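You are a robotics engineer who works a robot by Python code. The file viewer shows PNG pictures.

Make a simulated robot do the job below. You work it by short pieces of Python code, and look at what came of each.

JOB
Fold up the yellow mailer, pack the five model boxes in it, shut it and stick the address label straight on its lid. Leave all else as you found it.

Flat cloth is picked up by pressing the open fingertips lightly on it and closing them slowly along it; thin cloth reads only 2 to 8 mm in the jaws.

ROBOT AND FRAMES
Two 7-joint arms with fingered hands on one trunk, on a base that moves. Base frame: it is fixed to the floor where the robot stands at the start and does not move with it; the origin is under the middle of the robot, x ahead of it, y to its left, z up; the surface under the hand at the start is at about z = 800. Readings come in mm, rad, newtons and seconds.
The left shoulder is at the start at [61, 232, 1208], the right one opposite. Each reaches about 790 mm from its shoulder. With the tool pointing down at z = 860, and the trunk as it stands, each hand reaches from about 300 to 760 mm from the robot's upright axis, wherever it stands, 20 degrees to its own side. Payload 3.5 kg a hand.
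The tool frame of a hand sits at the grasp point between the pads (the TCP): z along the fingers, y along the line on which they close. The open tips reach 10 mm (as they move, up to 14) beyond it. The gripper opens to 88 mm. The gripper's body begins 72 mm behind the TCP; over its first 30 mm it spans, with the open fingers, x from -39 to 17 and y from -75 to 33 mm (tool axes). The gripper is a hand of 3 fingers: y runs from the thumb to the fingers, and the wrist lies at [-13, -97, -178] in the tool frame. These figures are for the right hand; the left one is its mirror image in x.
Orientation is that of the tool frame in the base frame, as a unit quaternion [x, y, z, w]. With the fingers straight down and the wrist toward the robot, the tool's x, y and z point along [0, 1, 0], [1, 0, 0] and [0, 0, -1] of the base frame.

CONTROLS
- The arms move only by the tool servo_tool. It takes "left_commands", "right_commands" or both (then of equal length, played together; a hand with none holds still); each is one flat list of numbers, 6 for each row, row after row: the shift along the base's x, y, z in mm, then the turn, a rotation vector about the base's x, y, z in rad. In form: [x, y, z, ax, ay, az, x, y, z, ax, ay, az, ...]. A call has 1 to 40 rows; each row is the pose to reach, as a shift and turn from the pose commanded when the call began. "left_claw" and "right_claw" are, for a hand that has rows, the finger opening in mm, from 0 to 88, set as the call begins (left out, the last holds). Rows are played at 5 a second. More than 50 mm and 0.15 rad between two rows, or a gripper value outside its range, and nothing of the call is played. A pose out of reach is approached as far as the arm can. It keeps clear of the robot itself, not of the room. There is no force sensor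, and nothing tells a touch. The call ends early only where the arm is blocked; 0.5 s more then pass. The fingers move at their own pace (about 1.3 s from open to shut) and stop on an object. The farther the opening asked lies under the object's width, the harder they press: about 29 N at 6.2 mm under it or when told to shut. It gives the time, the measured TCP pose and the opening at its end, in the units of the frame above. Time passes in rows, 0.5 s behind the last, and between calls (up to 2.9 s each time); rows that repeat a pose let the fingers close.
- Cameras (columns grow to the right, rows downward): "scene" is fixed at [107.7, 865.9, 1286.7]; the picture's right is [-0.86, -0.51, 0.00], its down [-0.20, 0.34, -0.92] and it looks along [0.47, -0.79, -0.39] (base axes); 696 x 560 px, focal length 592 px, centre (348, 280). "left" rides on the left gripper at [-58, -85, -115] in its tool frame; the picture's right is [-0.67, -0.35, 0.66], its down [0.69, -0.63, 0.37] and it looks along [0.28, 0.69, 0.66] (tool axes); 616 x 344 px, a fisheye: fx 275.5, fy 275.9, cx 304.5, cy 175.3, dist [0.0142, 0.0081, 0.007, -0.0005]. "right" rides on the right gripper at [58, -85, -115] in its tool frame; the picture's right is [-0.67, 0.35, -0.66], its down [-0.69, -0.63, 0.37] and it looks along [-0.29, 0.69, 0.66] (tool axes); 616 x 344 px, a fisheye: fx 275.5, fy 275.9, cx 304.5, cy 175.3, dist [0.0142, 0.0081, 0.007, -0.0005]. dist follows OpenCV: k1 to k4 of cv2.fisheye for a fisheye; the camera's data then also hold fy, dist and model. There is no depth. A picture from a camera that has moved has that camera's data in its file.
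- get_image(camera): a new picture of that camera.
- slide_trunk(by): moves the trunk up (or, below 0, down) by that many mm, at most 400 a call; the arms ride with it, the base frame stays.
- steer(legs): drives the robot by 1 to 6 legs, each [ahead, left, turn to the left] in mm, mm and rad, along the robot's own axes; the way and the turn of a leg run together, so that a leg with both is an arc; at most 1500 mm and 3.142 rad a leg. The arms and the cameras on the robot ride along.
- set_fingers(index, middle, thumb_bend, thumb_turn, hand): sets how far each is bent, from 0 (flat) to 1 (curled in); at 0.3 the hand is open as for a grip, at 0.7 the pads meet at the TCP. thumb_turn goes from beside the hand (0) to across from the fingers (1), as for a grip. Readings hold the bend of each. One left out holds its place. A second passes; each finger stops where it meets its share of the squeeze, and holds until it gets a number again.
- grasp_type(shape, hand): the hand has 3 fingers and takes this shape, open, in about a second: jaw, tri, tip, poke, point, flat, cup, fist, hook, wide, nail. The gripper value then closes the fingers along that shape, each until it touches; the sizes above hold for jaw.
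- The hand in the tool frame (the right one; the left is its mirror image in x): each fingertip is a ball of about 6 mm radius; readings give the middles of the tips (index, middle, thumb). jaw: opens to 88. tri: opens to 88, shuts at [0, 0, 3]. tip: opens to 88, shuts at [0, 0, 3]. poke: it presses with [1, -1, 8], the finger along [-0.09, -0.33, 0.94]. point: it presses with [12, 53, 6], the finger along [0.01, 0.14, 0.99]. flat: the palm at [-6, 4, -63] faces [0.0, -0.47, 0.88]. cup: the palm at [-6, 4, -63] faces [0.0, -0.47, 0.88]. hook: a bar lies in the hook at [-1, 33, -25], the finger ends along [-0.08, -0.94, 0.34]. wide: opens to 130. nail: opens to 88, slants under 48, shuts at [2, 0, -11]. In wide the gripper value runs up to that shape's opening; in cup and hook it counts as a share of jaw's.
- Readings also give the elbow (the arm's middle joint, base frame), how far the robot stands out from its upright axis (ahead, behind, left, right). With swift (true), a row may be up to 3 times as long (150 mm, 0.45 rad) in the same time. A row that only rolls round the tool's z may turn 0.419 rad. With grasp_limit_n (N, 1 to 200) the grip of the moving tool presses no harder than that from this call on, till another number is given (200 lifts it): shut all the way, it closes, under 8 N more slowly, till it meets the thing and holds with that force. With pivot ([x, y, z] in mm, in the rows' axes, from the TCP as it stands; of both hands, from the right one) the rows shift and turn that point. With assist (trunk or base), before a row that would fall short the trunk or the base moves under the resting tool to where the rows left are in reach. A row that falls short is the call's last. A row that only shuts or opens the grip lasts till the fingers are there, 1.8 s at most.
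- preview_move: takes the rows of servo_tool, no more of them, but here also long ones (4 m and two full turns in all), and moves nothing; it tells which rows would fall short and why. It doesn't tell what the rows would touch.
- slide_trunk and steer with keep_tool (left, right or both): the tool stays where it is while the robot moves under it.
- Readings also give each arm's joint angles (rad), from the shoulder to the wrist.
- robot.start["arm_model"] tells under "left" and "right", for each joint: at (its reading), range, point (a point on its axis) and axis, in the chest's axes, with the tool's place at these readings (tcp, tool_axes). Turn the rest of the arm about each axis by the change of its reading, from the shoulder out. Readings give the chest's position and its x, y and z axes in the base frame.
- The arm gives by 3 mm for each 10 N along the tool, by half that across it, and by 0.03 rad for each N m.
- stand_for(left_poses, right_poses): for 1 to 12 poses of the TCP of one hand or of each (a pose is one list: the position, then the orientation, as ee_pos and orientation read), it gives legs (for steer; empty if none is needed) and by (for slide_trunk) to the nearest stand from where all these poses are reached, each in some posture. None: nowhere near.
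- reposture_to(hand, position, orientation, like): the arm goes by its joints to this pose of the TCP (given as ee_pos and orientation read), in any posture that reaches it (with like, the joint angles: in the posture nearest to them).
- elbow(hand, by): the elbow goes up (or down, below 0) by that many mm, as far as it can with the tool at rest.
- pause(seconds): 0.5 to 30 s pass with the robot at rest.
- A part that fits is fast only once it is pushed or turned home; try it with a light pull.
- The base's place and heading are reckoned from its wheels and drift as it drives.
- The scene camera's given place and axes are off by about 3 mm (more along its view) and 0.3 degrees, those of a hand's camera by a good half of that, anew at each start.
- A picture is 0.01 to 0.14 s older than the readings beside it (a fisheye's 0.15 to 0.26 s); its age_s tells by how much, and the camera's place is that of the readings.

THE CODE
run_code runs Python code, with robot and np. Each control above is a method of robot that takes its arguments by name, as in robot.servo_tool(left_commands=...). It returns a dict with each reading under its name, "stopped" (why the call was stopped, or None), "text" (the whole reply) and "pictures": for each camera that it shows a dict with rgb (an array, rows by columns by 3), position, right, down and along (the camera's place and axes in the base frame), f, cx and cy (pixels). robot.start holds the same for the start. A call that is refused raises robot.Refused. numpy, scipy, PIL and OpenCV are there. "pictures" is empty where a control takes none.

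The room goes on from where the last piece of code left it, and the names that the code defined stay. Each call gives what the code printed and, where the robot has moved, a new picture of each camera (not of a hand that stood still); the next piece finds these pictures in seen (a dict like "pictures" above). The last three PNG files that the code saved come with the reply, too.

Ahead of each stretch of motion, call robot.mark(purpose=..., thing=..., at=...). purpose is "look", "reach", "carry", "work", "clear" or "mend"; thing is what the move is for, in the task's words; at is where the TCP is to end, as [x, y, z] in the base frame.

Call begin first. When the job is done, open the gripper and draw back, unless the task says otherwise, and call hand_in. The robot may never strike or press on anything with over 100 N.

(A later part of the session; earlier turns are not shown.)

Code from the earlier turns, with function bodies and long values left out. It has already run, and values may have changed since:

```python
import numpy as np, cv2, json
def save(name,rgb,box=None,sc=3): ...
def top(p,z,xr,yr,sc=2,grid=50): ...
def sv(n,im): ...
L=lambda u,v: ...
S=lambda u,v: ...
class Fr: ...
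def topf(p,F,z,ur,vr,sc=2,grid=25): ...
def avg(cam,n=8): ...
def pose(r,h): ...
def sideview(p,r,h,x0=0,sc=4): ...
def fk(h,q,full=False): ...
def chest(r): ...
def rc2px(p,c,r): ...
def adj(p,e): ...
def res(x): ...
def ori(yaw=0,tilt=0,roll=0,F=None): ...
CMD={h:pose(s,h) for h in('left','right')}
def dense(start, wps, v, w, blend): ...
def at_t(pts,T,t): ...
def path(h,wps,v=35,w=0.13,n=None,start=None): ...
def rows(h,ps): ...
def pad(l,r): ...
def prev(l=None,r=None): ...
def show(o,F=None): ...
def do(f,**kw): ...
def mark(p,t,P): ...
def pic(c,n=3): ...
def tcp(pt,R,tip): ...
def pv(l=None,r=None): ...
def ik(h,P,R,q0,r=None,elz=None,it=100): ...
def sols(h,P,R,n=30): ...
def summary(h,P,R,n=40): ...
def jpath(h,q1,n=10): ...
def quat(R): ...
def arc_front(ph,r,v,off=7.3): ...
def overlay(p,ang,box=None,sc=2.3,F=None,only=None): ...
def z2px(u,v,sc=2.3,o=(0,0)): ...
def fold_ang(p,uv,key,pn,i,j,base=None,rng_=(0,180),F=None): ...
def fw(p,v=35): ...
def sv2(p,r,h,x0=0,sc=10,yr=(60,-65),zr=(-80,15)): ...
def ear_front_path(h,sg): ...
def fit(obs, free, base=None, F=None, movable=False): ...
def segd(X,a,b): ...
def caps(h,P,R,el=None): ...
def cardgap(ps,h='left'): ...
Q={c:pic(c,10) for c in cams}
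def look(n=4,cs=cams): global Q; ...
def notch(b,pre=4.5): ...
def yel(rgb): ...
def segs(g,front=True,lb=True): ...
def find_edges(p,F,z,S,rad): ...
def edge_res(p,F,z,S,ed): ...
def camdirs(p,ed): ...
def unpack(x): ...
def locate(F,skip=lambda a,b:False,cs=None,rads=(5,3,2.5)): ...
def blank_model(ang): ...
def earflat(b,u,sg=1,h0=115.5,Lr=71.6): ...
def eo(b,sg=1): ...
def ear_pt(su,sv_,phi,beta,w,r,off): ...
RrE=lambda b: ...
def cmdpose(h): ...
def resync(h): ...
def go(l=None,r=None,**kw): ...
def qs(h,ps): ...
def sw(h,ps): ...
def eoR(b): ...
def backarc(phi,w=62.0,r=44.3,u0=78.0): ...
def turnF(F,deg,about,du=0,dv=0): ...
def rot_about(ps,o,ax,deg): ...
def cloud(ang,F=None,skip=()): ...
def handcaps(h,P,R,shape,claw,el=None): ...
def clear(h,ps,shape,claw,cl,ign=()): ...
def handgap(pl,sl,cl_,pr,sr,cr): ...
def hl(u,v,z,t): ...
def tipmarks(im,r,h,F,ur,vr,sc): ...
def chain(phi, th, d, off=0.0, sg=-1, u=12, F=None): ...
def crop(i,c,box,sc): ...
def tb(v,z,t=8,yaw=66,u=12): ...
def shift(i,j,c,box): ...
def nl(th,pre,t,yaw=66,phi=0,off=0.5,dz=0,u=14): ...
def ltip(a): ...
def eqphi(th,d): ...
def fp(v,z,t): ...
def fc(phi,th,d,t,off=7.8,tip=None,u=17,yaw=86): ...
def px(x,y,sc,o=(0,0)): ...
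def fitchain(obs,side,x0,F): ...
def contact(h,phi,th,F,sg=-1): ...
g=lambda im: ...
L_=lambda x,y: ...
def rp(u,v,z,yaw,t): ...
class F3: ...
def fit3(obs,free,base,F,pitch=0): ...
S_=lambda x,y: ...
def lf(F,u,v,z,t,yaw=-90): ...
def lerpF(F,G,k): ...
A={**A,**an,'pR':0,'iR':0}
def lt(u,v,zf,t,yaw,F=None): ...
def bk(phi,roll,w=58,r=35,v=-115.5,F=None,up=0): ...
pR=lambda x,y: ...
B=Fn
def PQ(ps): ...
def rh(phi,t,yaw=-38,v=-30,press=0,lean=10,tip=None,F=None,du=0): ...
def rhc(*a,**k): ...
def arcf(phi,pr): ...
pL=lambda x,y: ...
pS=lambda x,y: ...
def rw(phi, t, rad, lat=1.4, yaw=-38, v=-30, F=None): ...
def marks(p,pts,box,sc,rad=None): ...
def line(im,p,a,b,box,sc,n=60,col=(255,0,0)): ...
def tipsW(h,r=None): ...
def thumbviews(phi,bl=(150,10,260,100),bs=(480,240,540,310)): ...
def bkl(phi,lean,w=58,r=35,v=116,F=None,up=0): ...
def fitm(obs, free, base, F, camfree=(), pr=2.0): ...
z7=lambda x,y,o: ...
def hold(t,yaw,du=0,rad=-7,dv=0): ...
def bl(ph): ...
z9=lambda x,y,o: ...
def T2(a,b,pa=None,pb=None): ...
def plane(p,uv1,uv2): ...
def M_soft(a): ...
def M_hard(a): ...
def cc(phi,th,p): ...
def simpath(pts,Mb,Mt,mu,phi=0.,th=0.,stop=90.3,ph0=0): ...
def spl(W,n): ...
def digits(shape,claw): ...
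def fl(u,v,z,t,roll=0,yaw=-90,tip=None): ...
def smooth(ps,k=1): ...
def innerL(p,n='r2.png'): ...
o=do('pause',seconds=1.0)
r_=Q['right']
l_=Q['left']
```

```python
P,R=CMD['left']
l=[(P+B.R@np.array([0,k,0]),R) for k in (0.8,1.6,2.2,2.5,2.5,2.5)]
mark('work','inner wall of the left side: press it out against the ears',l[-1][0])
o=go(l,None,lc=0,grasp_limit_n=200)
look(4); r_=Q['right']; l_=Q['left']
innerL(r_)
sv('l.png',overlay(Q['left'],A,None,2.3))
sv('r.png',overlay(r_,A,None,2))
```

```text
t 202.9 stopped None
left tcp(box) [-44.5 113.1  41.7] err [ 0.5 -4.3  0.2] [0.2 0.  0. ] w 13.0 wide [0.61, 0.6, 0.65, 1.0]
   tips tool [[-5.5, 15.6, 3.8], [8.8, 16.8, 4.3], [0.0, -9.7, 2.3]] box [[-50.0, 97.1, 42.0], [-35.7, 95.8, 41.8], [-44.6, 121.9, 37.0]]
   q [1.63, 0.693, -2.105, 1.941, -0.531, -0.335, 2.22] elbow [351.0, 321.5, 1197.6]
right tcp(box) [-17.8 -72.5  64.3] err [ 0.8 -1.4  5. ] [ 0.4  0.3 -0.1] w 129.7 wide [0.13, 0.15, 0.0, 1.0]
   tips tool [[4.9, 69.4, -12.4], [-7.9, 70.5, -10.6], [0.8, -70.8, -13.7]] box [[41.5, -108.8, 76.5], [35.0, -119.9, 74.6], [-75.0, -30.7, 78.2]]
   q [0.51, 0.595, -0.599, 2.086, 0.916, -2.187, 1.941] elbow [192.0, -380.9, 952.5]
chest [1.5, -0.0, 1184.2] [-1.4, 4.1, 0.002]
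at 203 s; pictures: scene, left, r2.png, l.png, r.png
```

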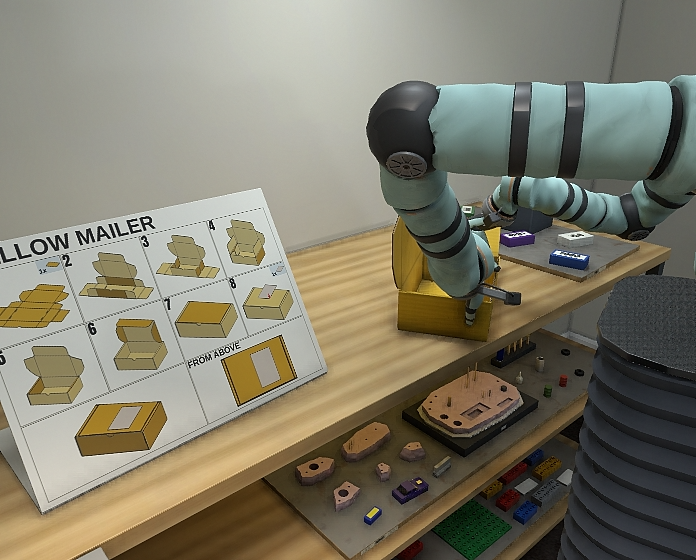

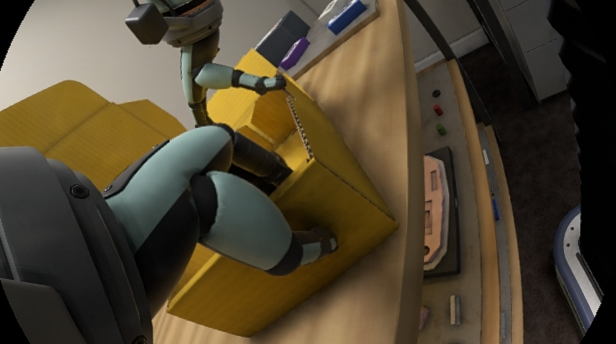

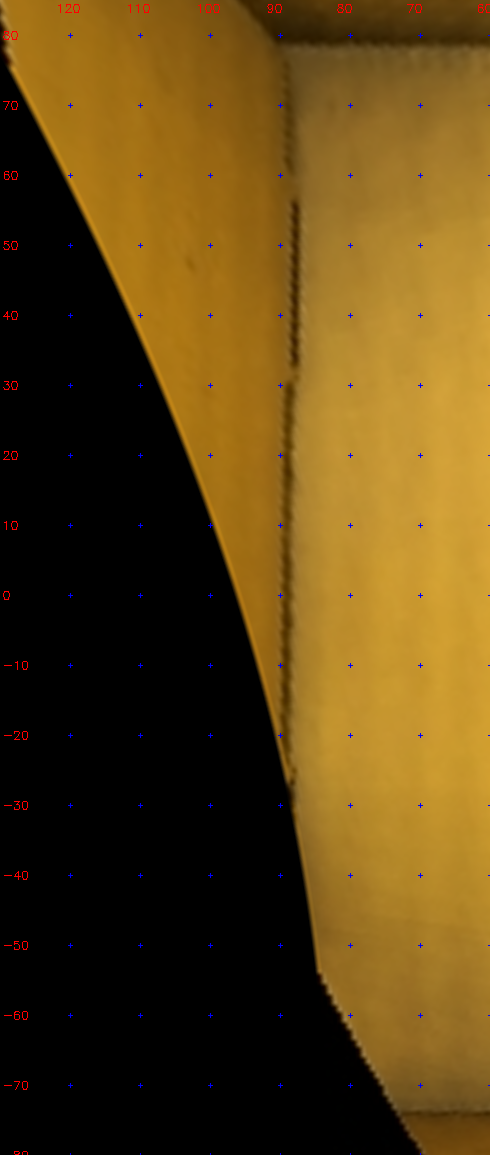

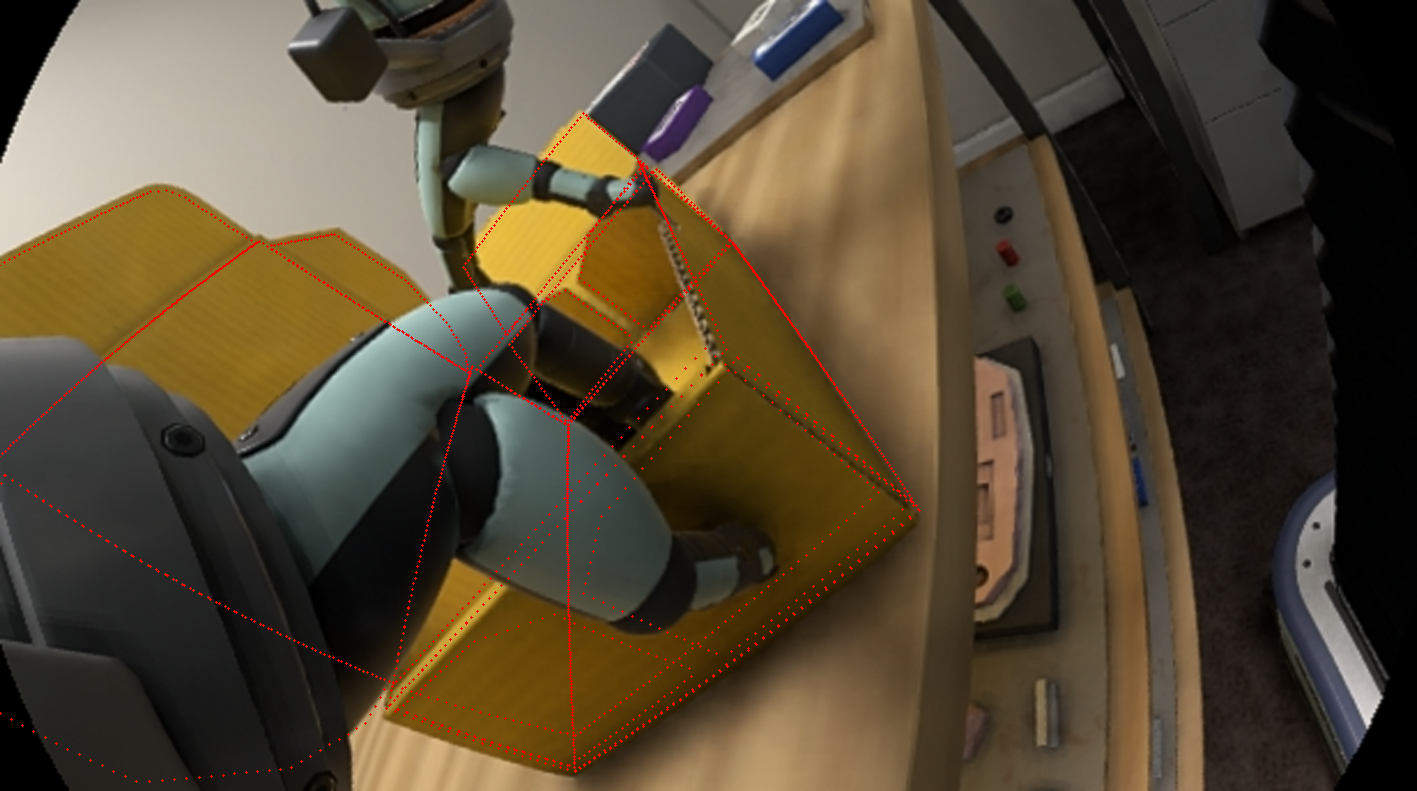

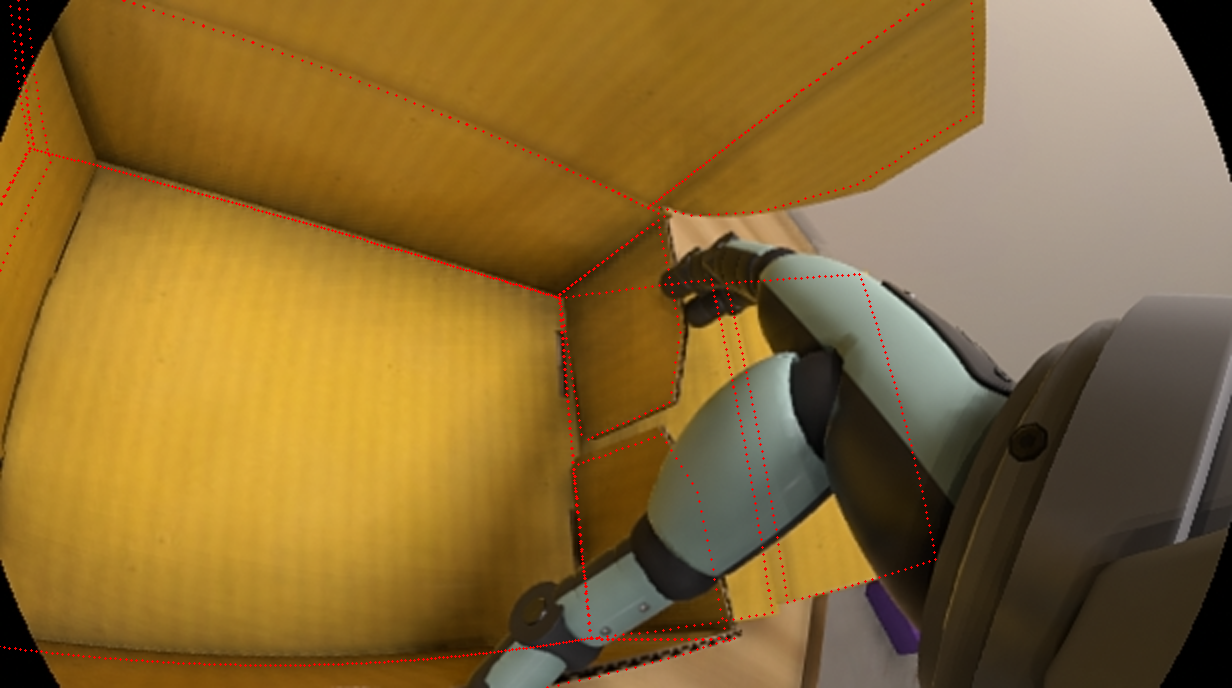

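```python
P,R=CMD['left']; piv=P+R@np.array([0,-4,3.])
l=[]
for k in range(1,7):
    Pk,Rk=rot_about((P,R),piv,B.R[:,0],-11*k/6); l.append((Pk+[0,0,0.8*k/6],Rk))
print(np.round(B.l(l[-1][0]+l[-1][1]@[0,16,4]),1),np.round(B.l(P+R@[0,16,4]),1),pv(l=l))
o=go(l,None)
look(4); r_=Q['right']; l_=Q['left']
innerL(r_)
sv('l.png',overlay(Q['left'],A,None,2.3))
sv('r.png',overlay(r_,A,None,2))
```

```text
[-45.  102.1  46.3] [-45.  100.9  41.8] every row is in reach
t 204.5 stopped None
left tcp(box) [-45.4 117.2  40.6] err [-0.4 -0.9 -2.3] [ 0.4 -0.   0. ] w 10.7 wide [0.63, 0.62, 0.66, 1.0]
   tips tool [[-7.3, 13.8, 3.6], [11.4, 14.7, 4.1], [1.3, -7.8, 0.5]] box [[-52.6, 103.2, 43.3], [-33.9, 102.2, 43.3], [-44.1, 124.1, 36.8]]
   q [1.321, 0.826, -1.848, 1.929, -0.883, -0.257, 2.248] elbow [319.1, 381.1, 1133.6]
right tcp(box) [-17.5 -70.8  64.8] err [1.1 0.3 5.5] [0.5 0.4 0. ] w 129.7 wide [0.13, 0.15, 0.0, 1.0]
   tips tool [[4.9, 69.4, -12.4], [-9.6, 70.8, -11.2], [0.8, -70.8, -13.7]] box [[41.9, -107.1, 76.9], [34.6, -119.7, 75.6], [-74.7, -29.2, 78.9]]
   q [0.511, 0.595, -0.597, 2.086, 0.92, -2.187, 1.939] elbow [192.0, -380.9, 952.5]
chest [2.0, 0.4, 1183.3] [-1.4, 4.1, 0.002]
at 204 s; pictures: scene, left, r2.png, l.png, r.png
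```

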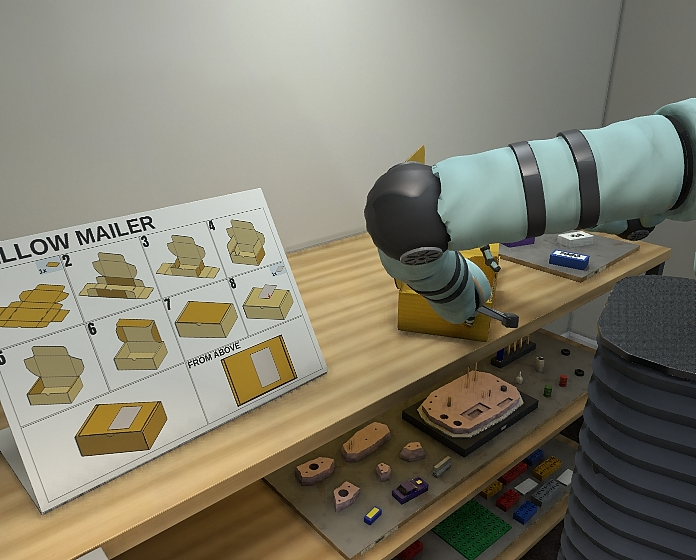

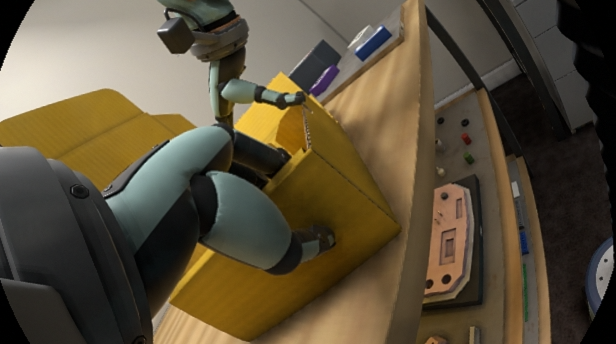

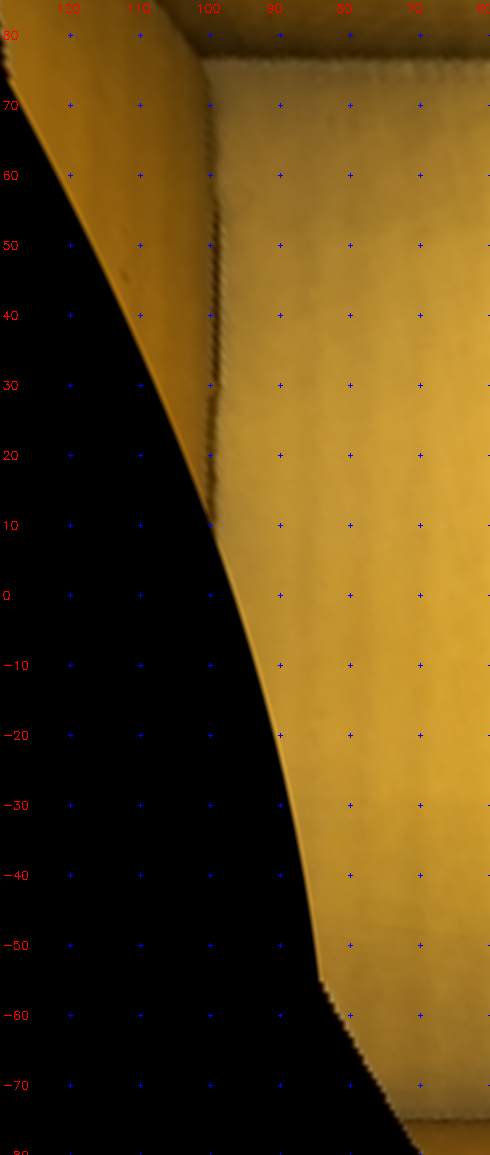

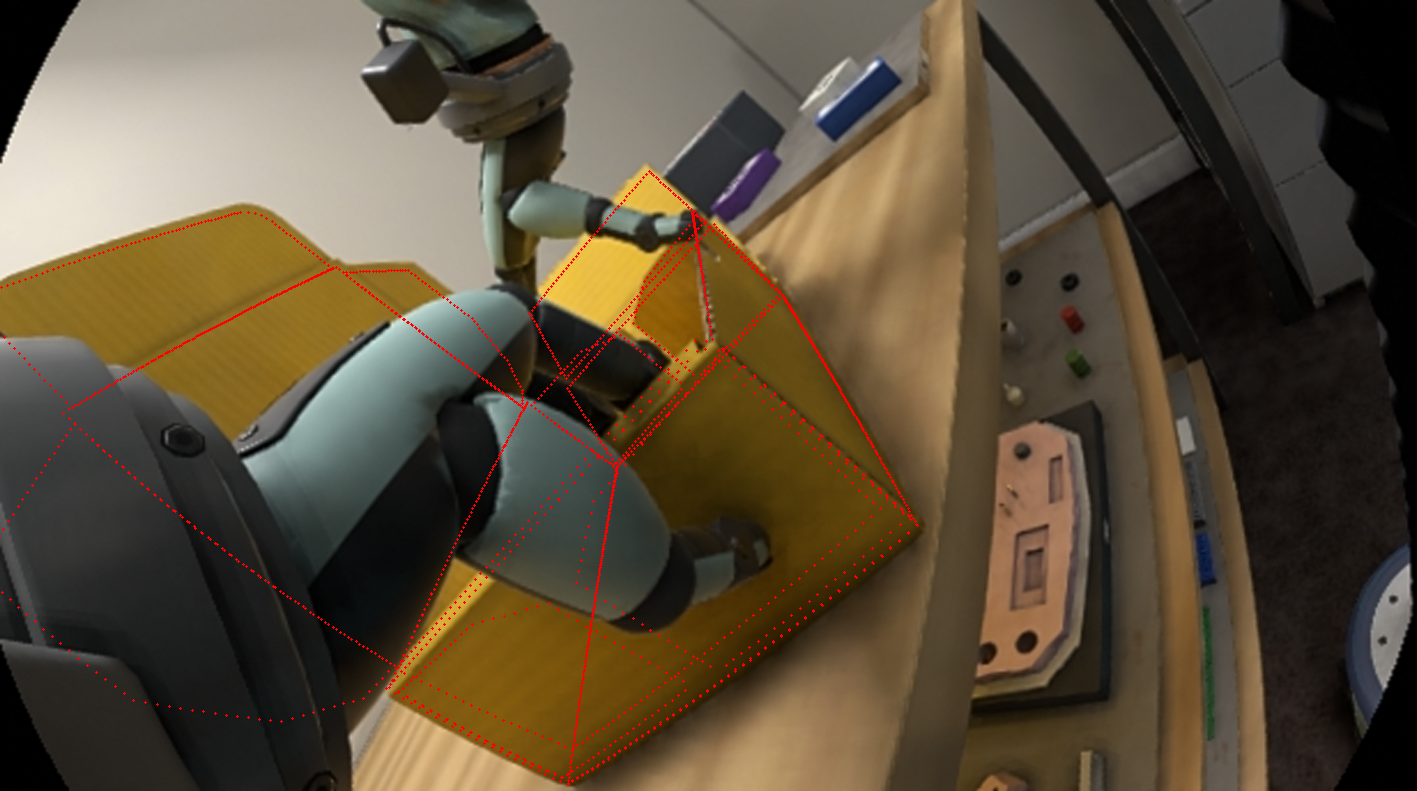

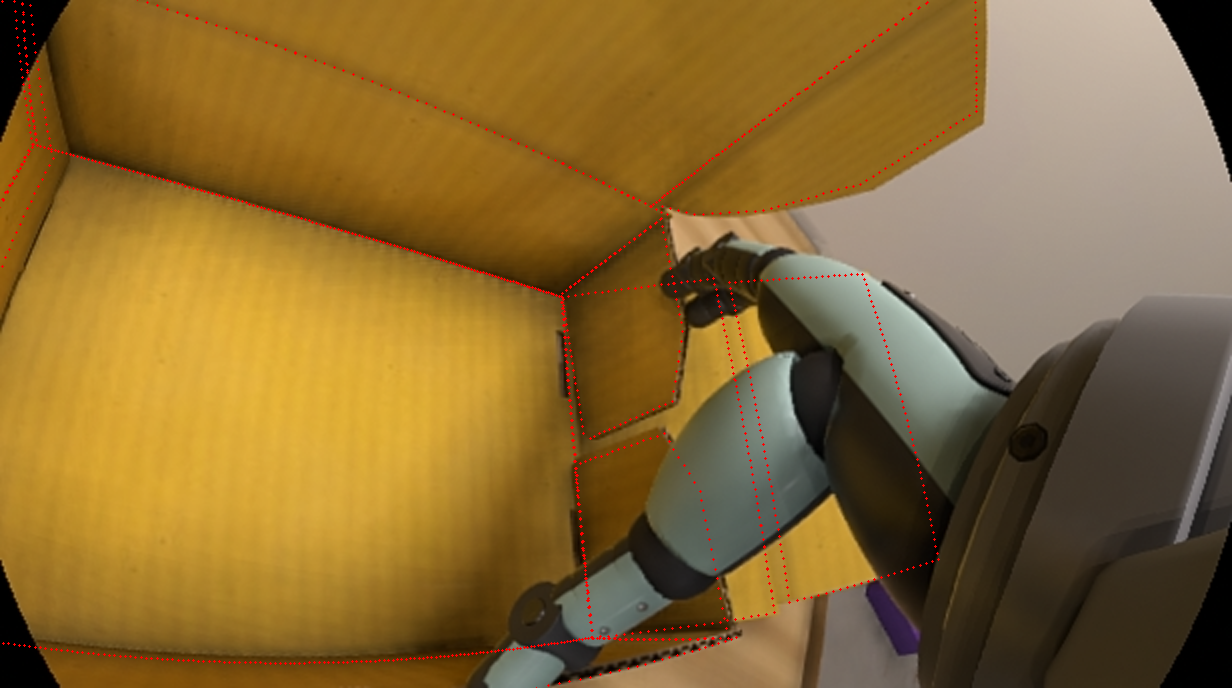

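```python
def wp(v,z,t,u=-40): return (B.w(u,v,z),ori(-90,t,0,B))
print(np.round(B.l(CMD['left'][0]),1))
l1=[wp(116,39,21,-44),wp(114.5,34,15,-43),wp(113.5,28,9,-41.5),wp(113,23,4,-40)]
piv=B.w(-40,118.5,20)
l2=[wp(114.3,23,4),wp(115.5,23,4)]
for k in range(1,6):
    Pk,Rk=rot_about(l2[1],piv,B.R[:,0],-10*k/5); l2.append((Pk+[0,0,0.8*k/5],Rk))
print(pv(l=l1+l2))
mark('work','inner wall of the left side: press it out against the ears',l2[-1][0])
o=go(l1,None,lc=16)
look(2); innerL(Q['right'],'r1.png')
o=go(l2,None,lc=0)
look(4); r_=Q['right']; l_=Q['left']
innerL(r_)
sv('l.png',overlay(Q['left'],A,None,2.3))
```

```text
[-45.  118.2  42.9]
every row is in reach
t 205.8 stopped None
left tcp(box) [-39.9 113.1  22.3] err [ 0.1  0.1 -0.7] [ 0.1 -0.1  0.3] w 16.5 wide [0.62, 0.61, 0.62, 1.0]
   tips tool [[-5.1, 14.2, 4.0], [12.2, 14.8, 4.3], [-0.5, -11.4, 0.8]] box [[-44.9, 98.6, 19.3], [-27.6, 98.1, 19.0], [-40.5, 124.4, 20.7]]
   q [1.798, 0.51, -2.253, 1.857, -0.312, -0.288, 2.211] elbow [363.4, 257.1, 1232.2]
right tcp(box) [-17.9 -71.   65.2] err [0.7 0.1 5.9] [ 0.3  0.2 -0.1] w 129.3 wide [0.13, 0.15, 0.0, 1.0]
   tips tool [[4.9, 69.4, -12.4], [-8.9, 70.8, -11.3], [-0.3, -71.0, -13.4]] box [[41.4, -107.4, 77.6], [34.6, -119.4, 76.4], [-75.9, -30.0, 78.6]]
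   q [0.511, 0.595, -0.599, 2.086, 0.916, -2.189, 1.943] elbow [194.5, -380.5, 954.1]
chest [1.8, -0.2, 1183.4] [-1.4, 4.1, 0.002]
t 208.2 stopped None
left tcp(box) [-41.6 115.1  22.7] err [-1.6 -0.9 -1.6] [ 0.3 -0.1  0. ] w 9.4 wide [0.69, 0.68, 0.65, 1.0]
   tips tool [[-6.3, 9.2, 1.9], [7.9, 9.6, 1.7], [-1.2, -6.3, -0.3]] box [[-47.8, 105.7, 23.0], [-33.6, 105.4, 23.3], [-42.8, 121.3, 21.5]]
   q [1.6, 0.661, -2.115, 1.887, -0.546, -0.326, 2.22] elbow [352.4, 315.8, 1186.7]
right tcp(box) [-18.  -72.2  65.2] err [ 0.6 -1.1  5.9] [0.4 0.2 0.3] w 130.0 wide [0.13, 0.15, 0.0, 1.0]
   tips tool [[4.9, 69.4, -12.4], [-8.9, 70.8, -11.3], [0.9, -70.9, -12.9]] box [[41.6, -108.3, 77.5], [34.7, -120.4, 76.3], [-75.4, -30.7, 78.3]]
   q [0.51, 0.6, -0.599, 2.089, 0.916, -2.182, 1.936] elbow [190.5, -382.6, 954.9]
chest [1.8, -1.0, 1183.2] [-1.4, 4.1, 0.002]
at 208 s; pictures: scene, left, r1.png, r2.png, l.png
```

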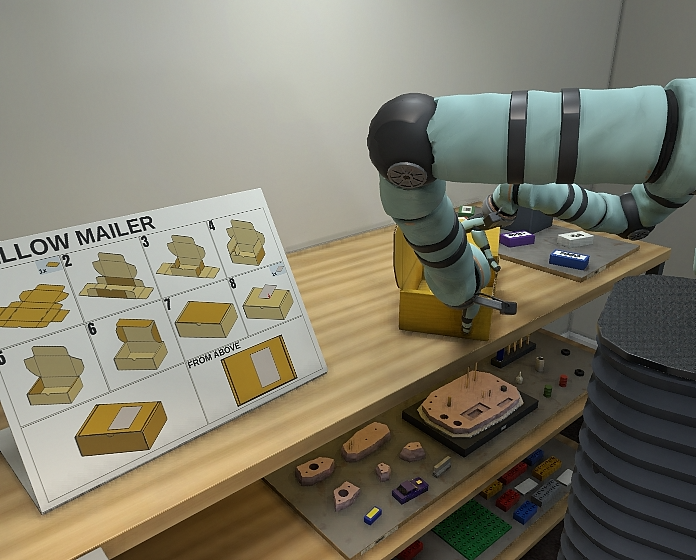

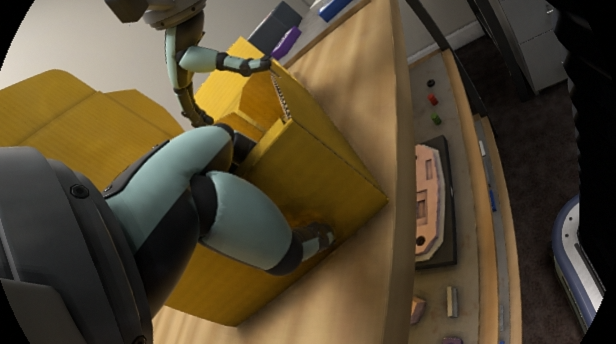

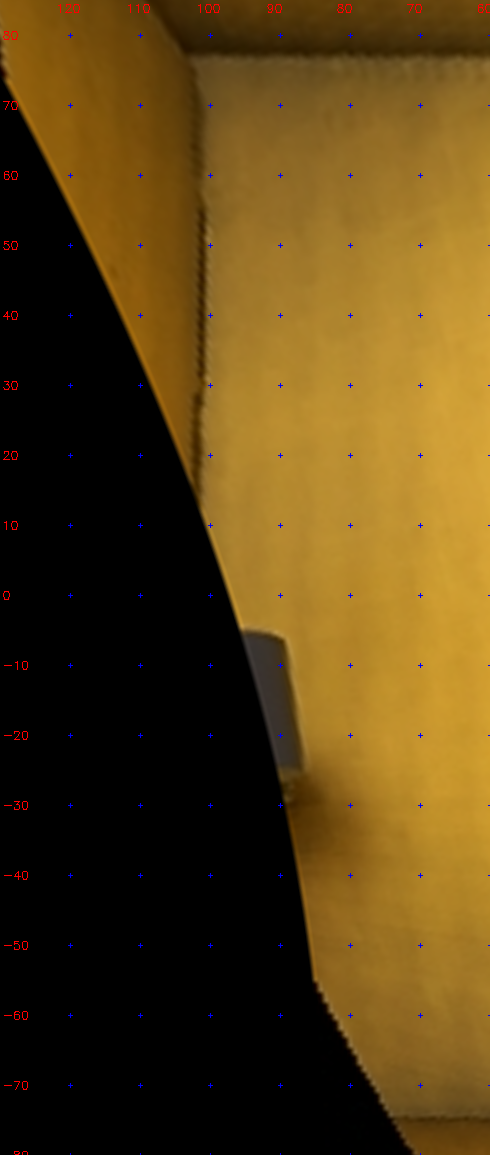

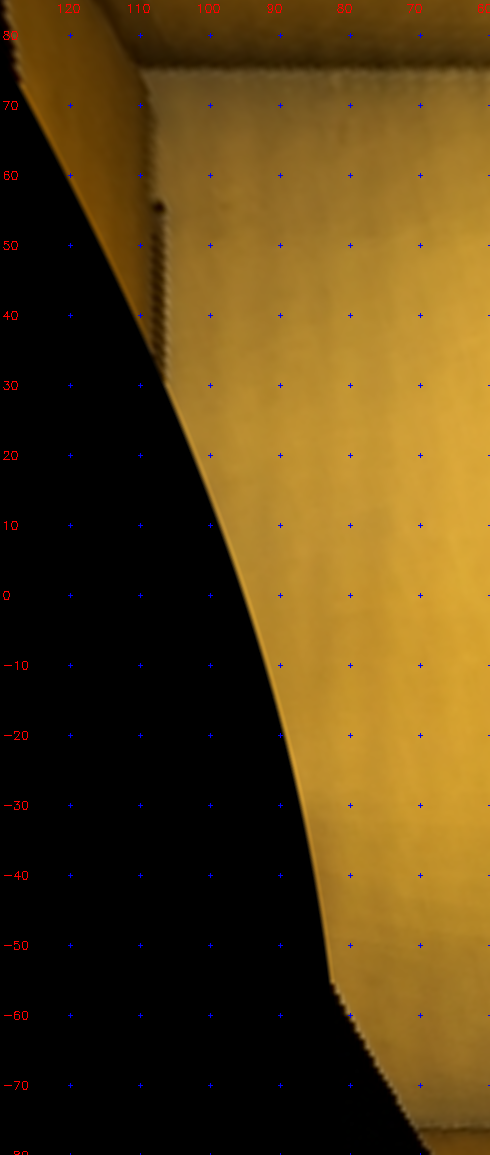

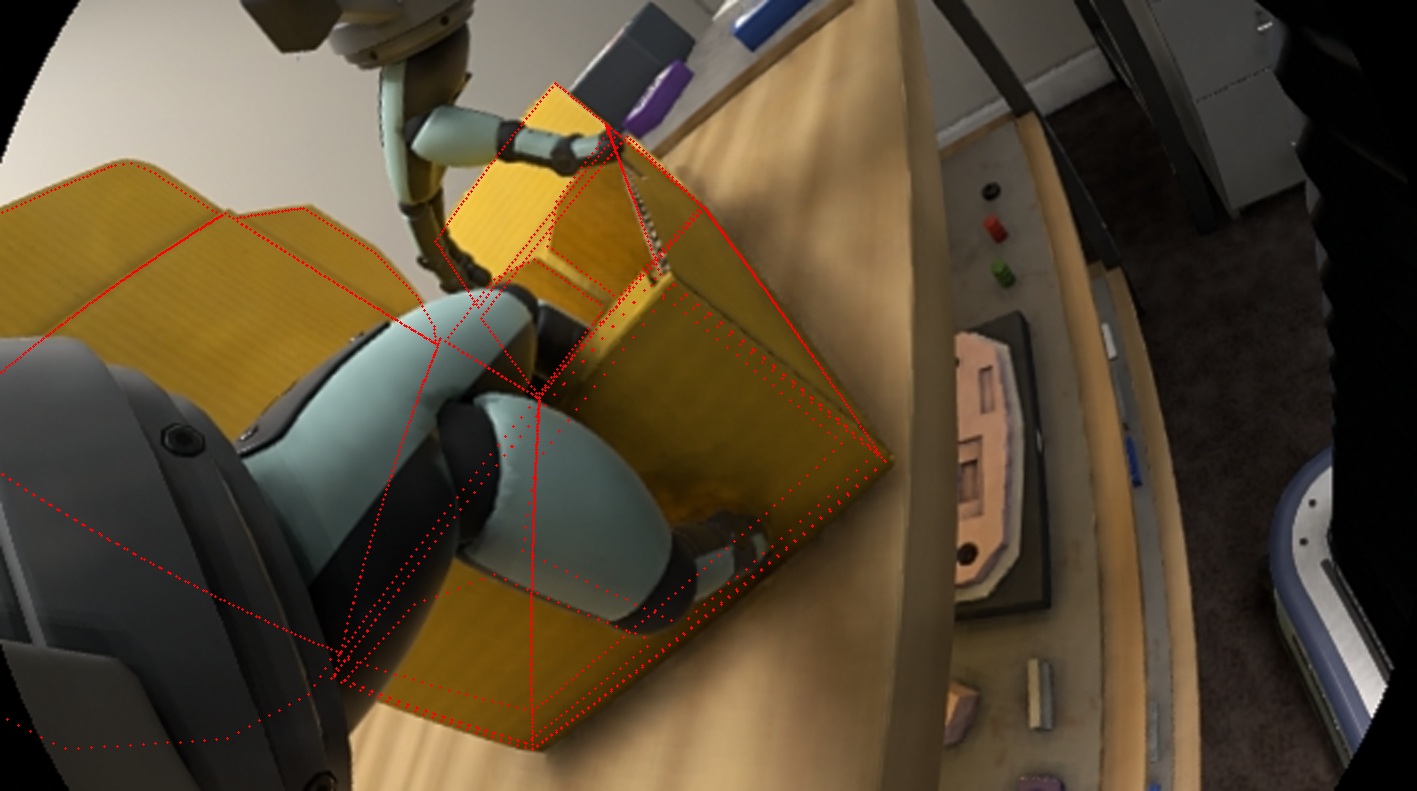

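```python
P,R=CMD['left']; piv=B.w(-40,117,21); l=[]
for k in range(1,5):
    Pk,Rk=rot_about((P,R),piv,B.R[:,0],9*k/4); l.append((Pk+[0,0,-4.5*k/4]+B.R@np.array([0,-0.7*k/4,0]),Rk))
rA=r_
mark('work','inner wall of the left side: press its tabs down into the slots',l[-1][0])
o=go(l,None)
look(6); r_=Q['right']; l_=Q['left']
sv('r.png',np.hstack([marks(rA,[],(0,40,60,150),8),marks(r_,[],(0,40,60,150),8)]))
sv('l.png',overlay(Q['left'],A,None,2.3))
sv('s.png',marks(Q['scene'],[],(380,220,520,350),7))
```

```text
t 209.5 stopped None
left tcp(box) [-41.  113.8  21.4] err [-1.  -1.1  1.8] [-0.2  0.2  0.2] w 8.6 wide [0.7, 0.69, 0.65, 1.0]
   tips tool [[-6.3, 8.0, 2.1], [9.7, 8.7, 1.6], [0.5, -6.3, 0.3]] box [[-47.3, 105.6, 20.1], [-31.3, 105.0, 20.6], [-40.5, 120.0, 20.5]]
   q [1.772, 0.532, -2.241, 1.862, -0.358, -0.297, 2.232] elbow [363.7, 264.7, 1226.1]
right tcp(box) [-18.4 -71.9  65.5] err [ 0.2 -0.8  6.2] [0.5 0.4 0.3] w 129.6 wide [0.13, 0.15, 0.0, 1.0]
   tips tool [[4.9, 69.4, -12.4], [-8.9, 70.8, -11.3], [0.9, -70.9, -12.9]] box [[41.1, -108.0, 77.6], [34.3, -120.0, 76.4], [-75.8, -30.4, 78.8]]
   q [0.511, 0.599, -0.597, 2.084, 0.92, -2.18, 1.934] elbow [190.8, -382.1, 957.1]
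chest [0.7, -1.5, 1183.6] [-1.4, 4.1, 0.002]
at 209 s; pictures: scene, left, r.png, l.png, s.png
```

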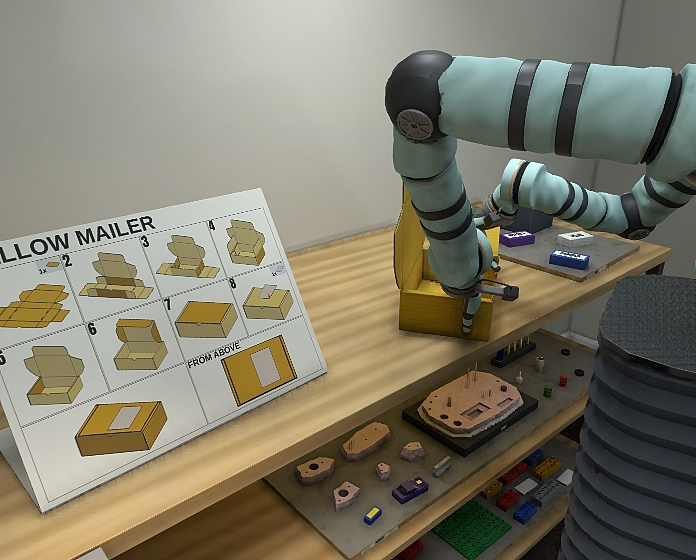

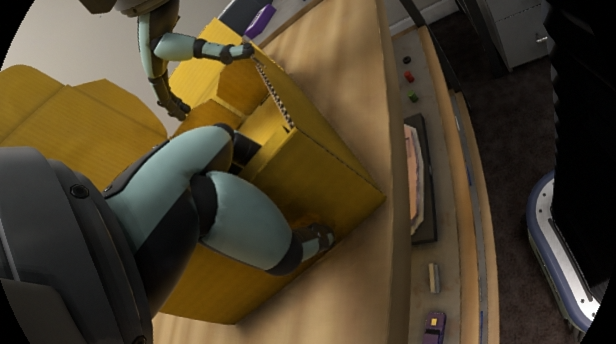

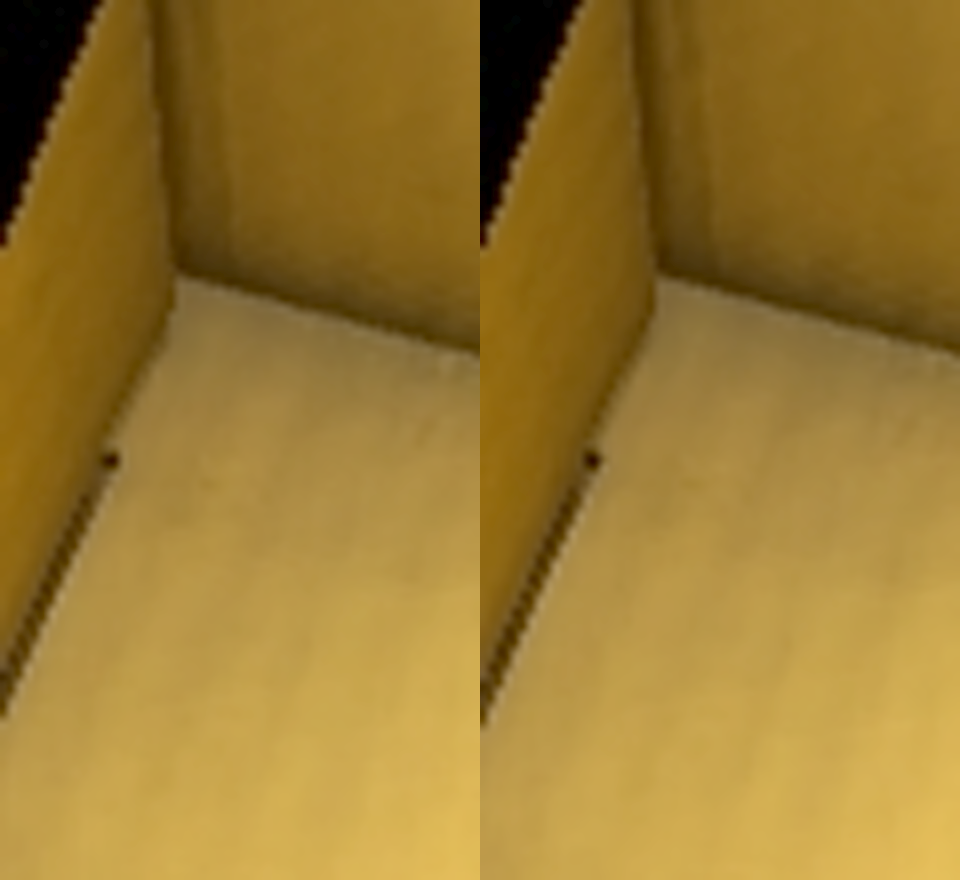

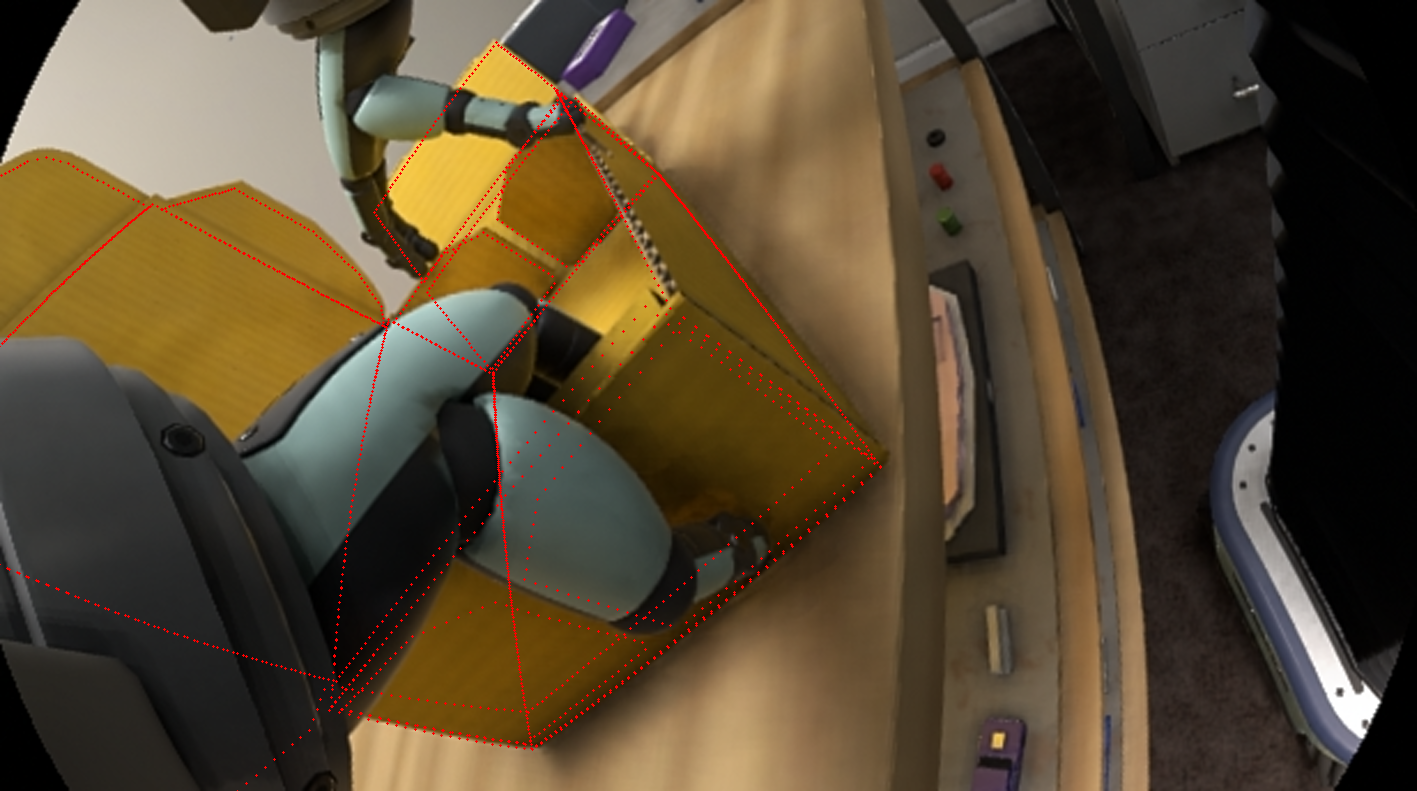

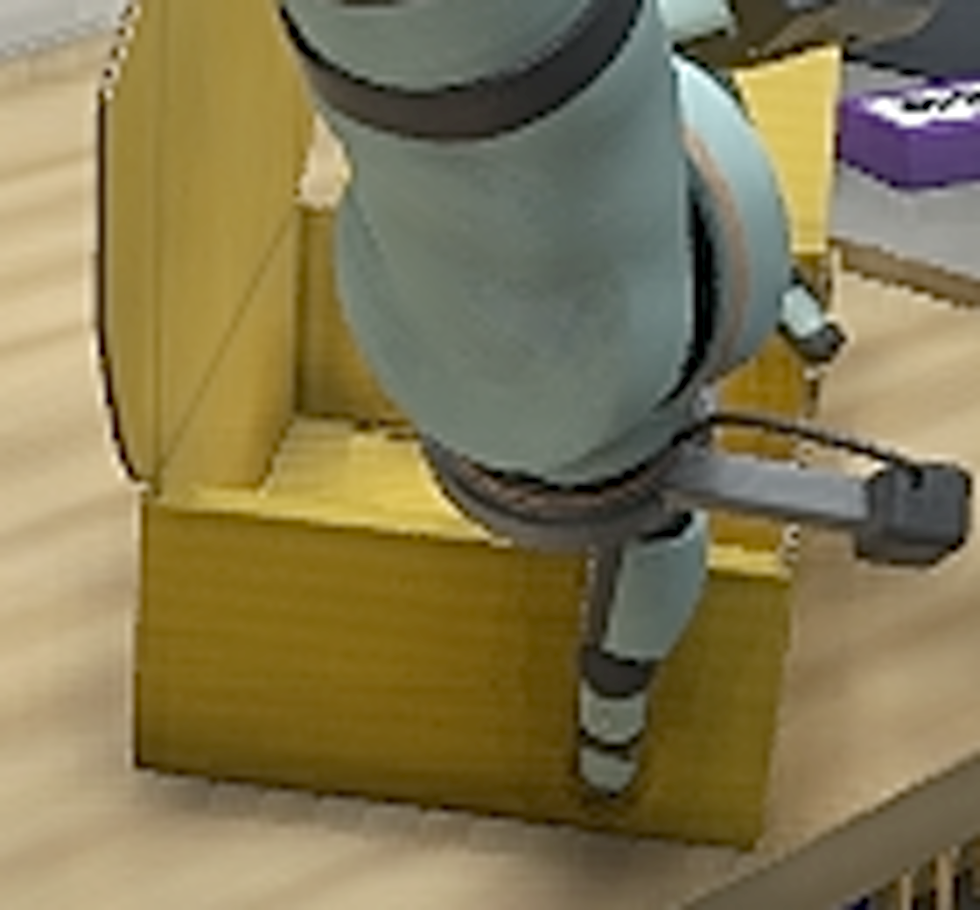

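```python
A['pL']=A['iL']=90
P,R=CMD['right']
r1=[hold(2.5,-35.4,1.5,-6),hold(5,-35,0,-1),hold(7,-33,-2,10),hold(8,-28,-3,30)]
print(pv(r=r1),clear('right',r1,'wide',130,cloud(A)))
mark('clear','walls of the yellow mailer',r1[-1][0])
o=go(None,r1,quiet=True)
o=do('set_fingers',index=0.13,middle=0.13,thumb_bend=0.64,hand='right')
look(3); r_=Q['right']; l_=Q['left']
sv('r.png',overlay(r_,A,None,2.3))
sv('l.png',overlay(Q['left'],A,None,2.3))
sv('s.png',overlay(Q['scene'],A,(340,130,620,360),3.7))
```

```text
every row is in reach [(-4, 'th1', 'f'), (-5, 'th1', 'f'), (5, 'th1', 'f'), (25, 'th1', 'f')]
t 211.9 stopped None
left tcp(box) [-40.8 113.1  21.5] err [-0.8 -1.8  1.9] [-0.   0.3  0.2] w 9.4 wide [0.7, 0.7, 0.65, 1.0]
   tips tool [[-4.0, 8.2, 2.0], [7.9, 7.5, 2.5], [1.3, -6.5, 0.8]] box [[-44.8, 104.7, 20.2], [-32.9, 105.4, 19.6], [-39.6, 119.5, 20.1]]
   q [1.775, 0.532, -2.243, 1.868, -0.356, -0.3, 2.232] elbow [360.6, 266.6, 1227.7]
right tcp(box) [-18.7 -62.  105.8] err [-1.4  1.7 -0.5] [-0.1 -0.1  0.1] w 79.2 fingers [0.12, 0.13, 0.33, 1.0]
   tips tool [[7.8, 68.2, -8.8], [-9.4, 73.1, -3.6], [-5.8, -23.0, 4.6]] box [[43.5, -86.2, 124.2], [40.4, -104.0, 119.7], [-40.9, -56.8, 98.0]]
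   q [0.538, 0.661, -0.634, 2.232, 0.857, -2.159, 1.883] elbow [195.8, -395.9, 966.8]
chest [4.0, -0.0, 1184.5] [-1.4, 4.1, 0.002]
at 212 s; pictures: scene, right, r.png, l.png, s.png
```

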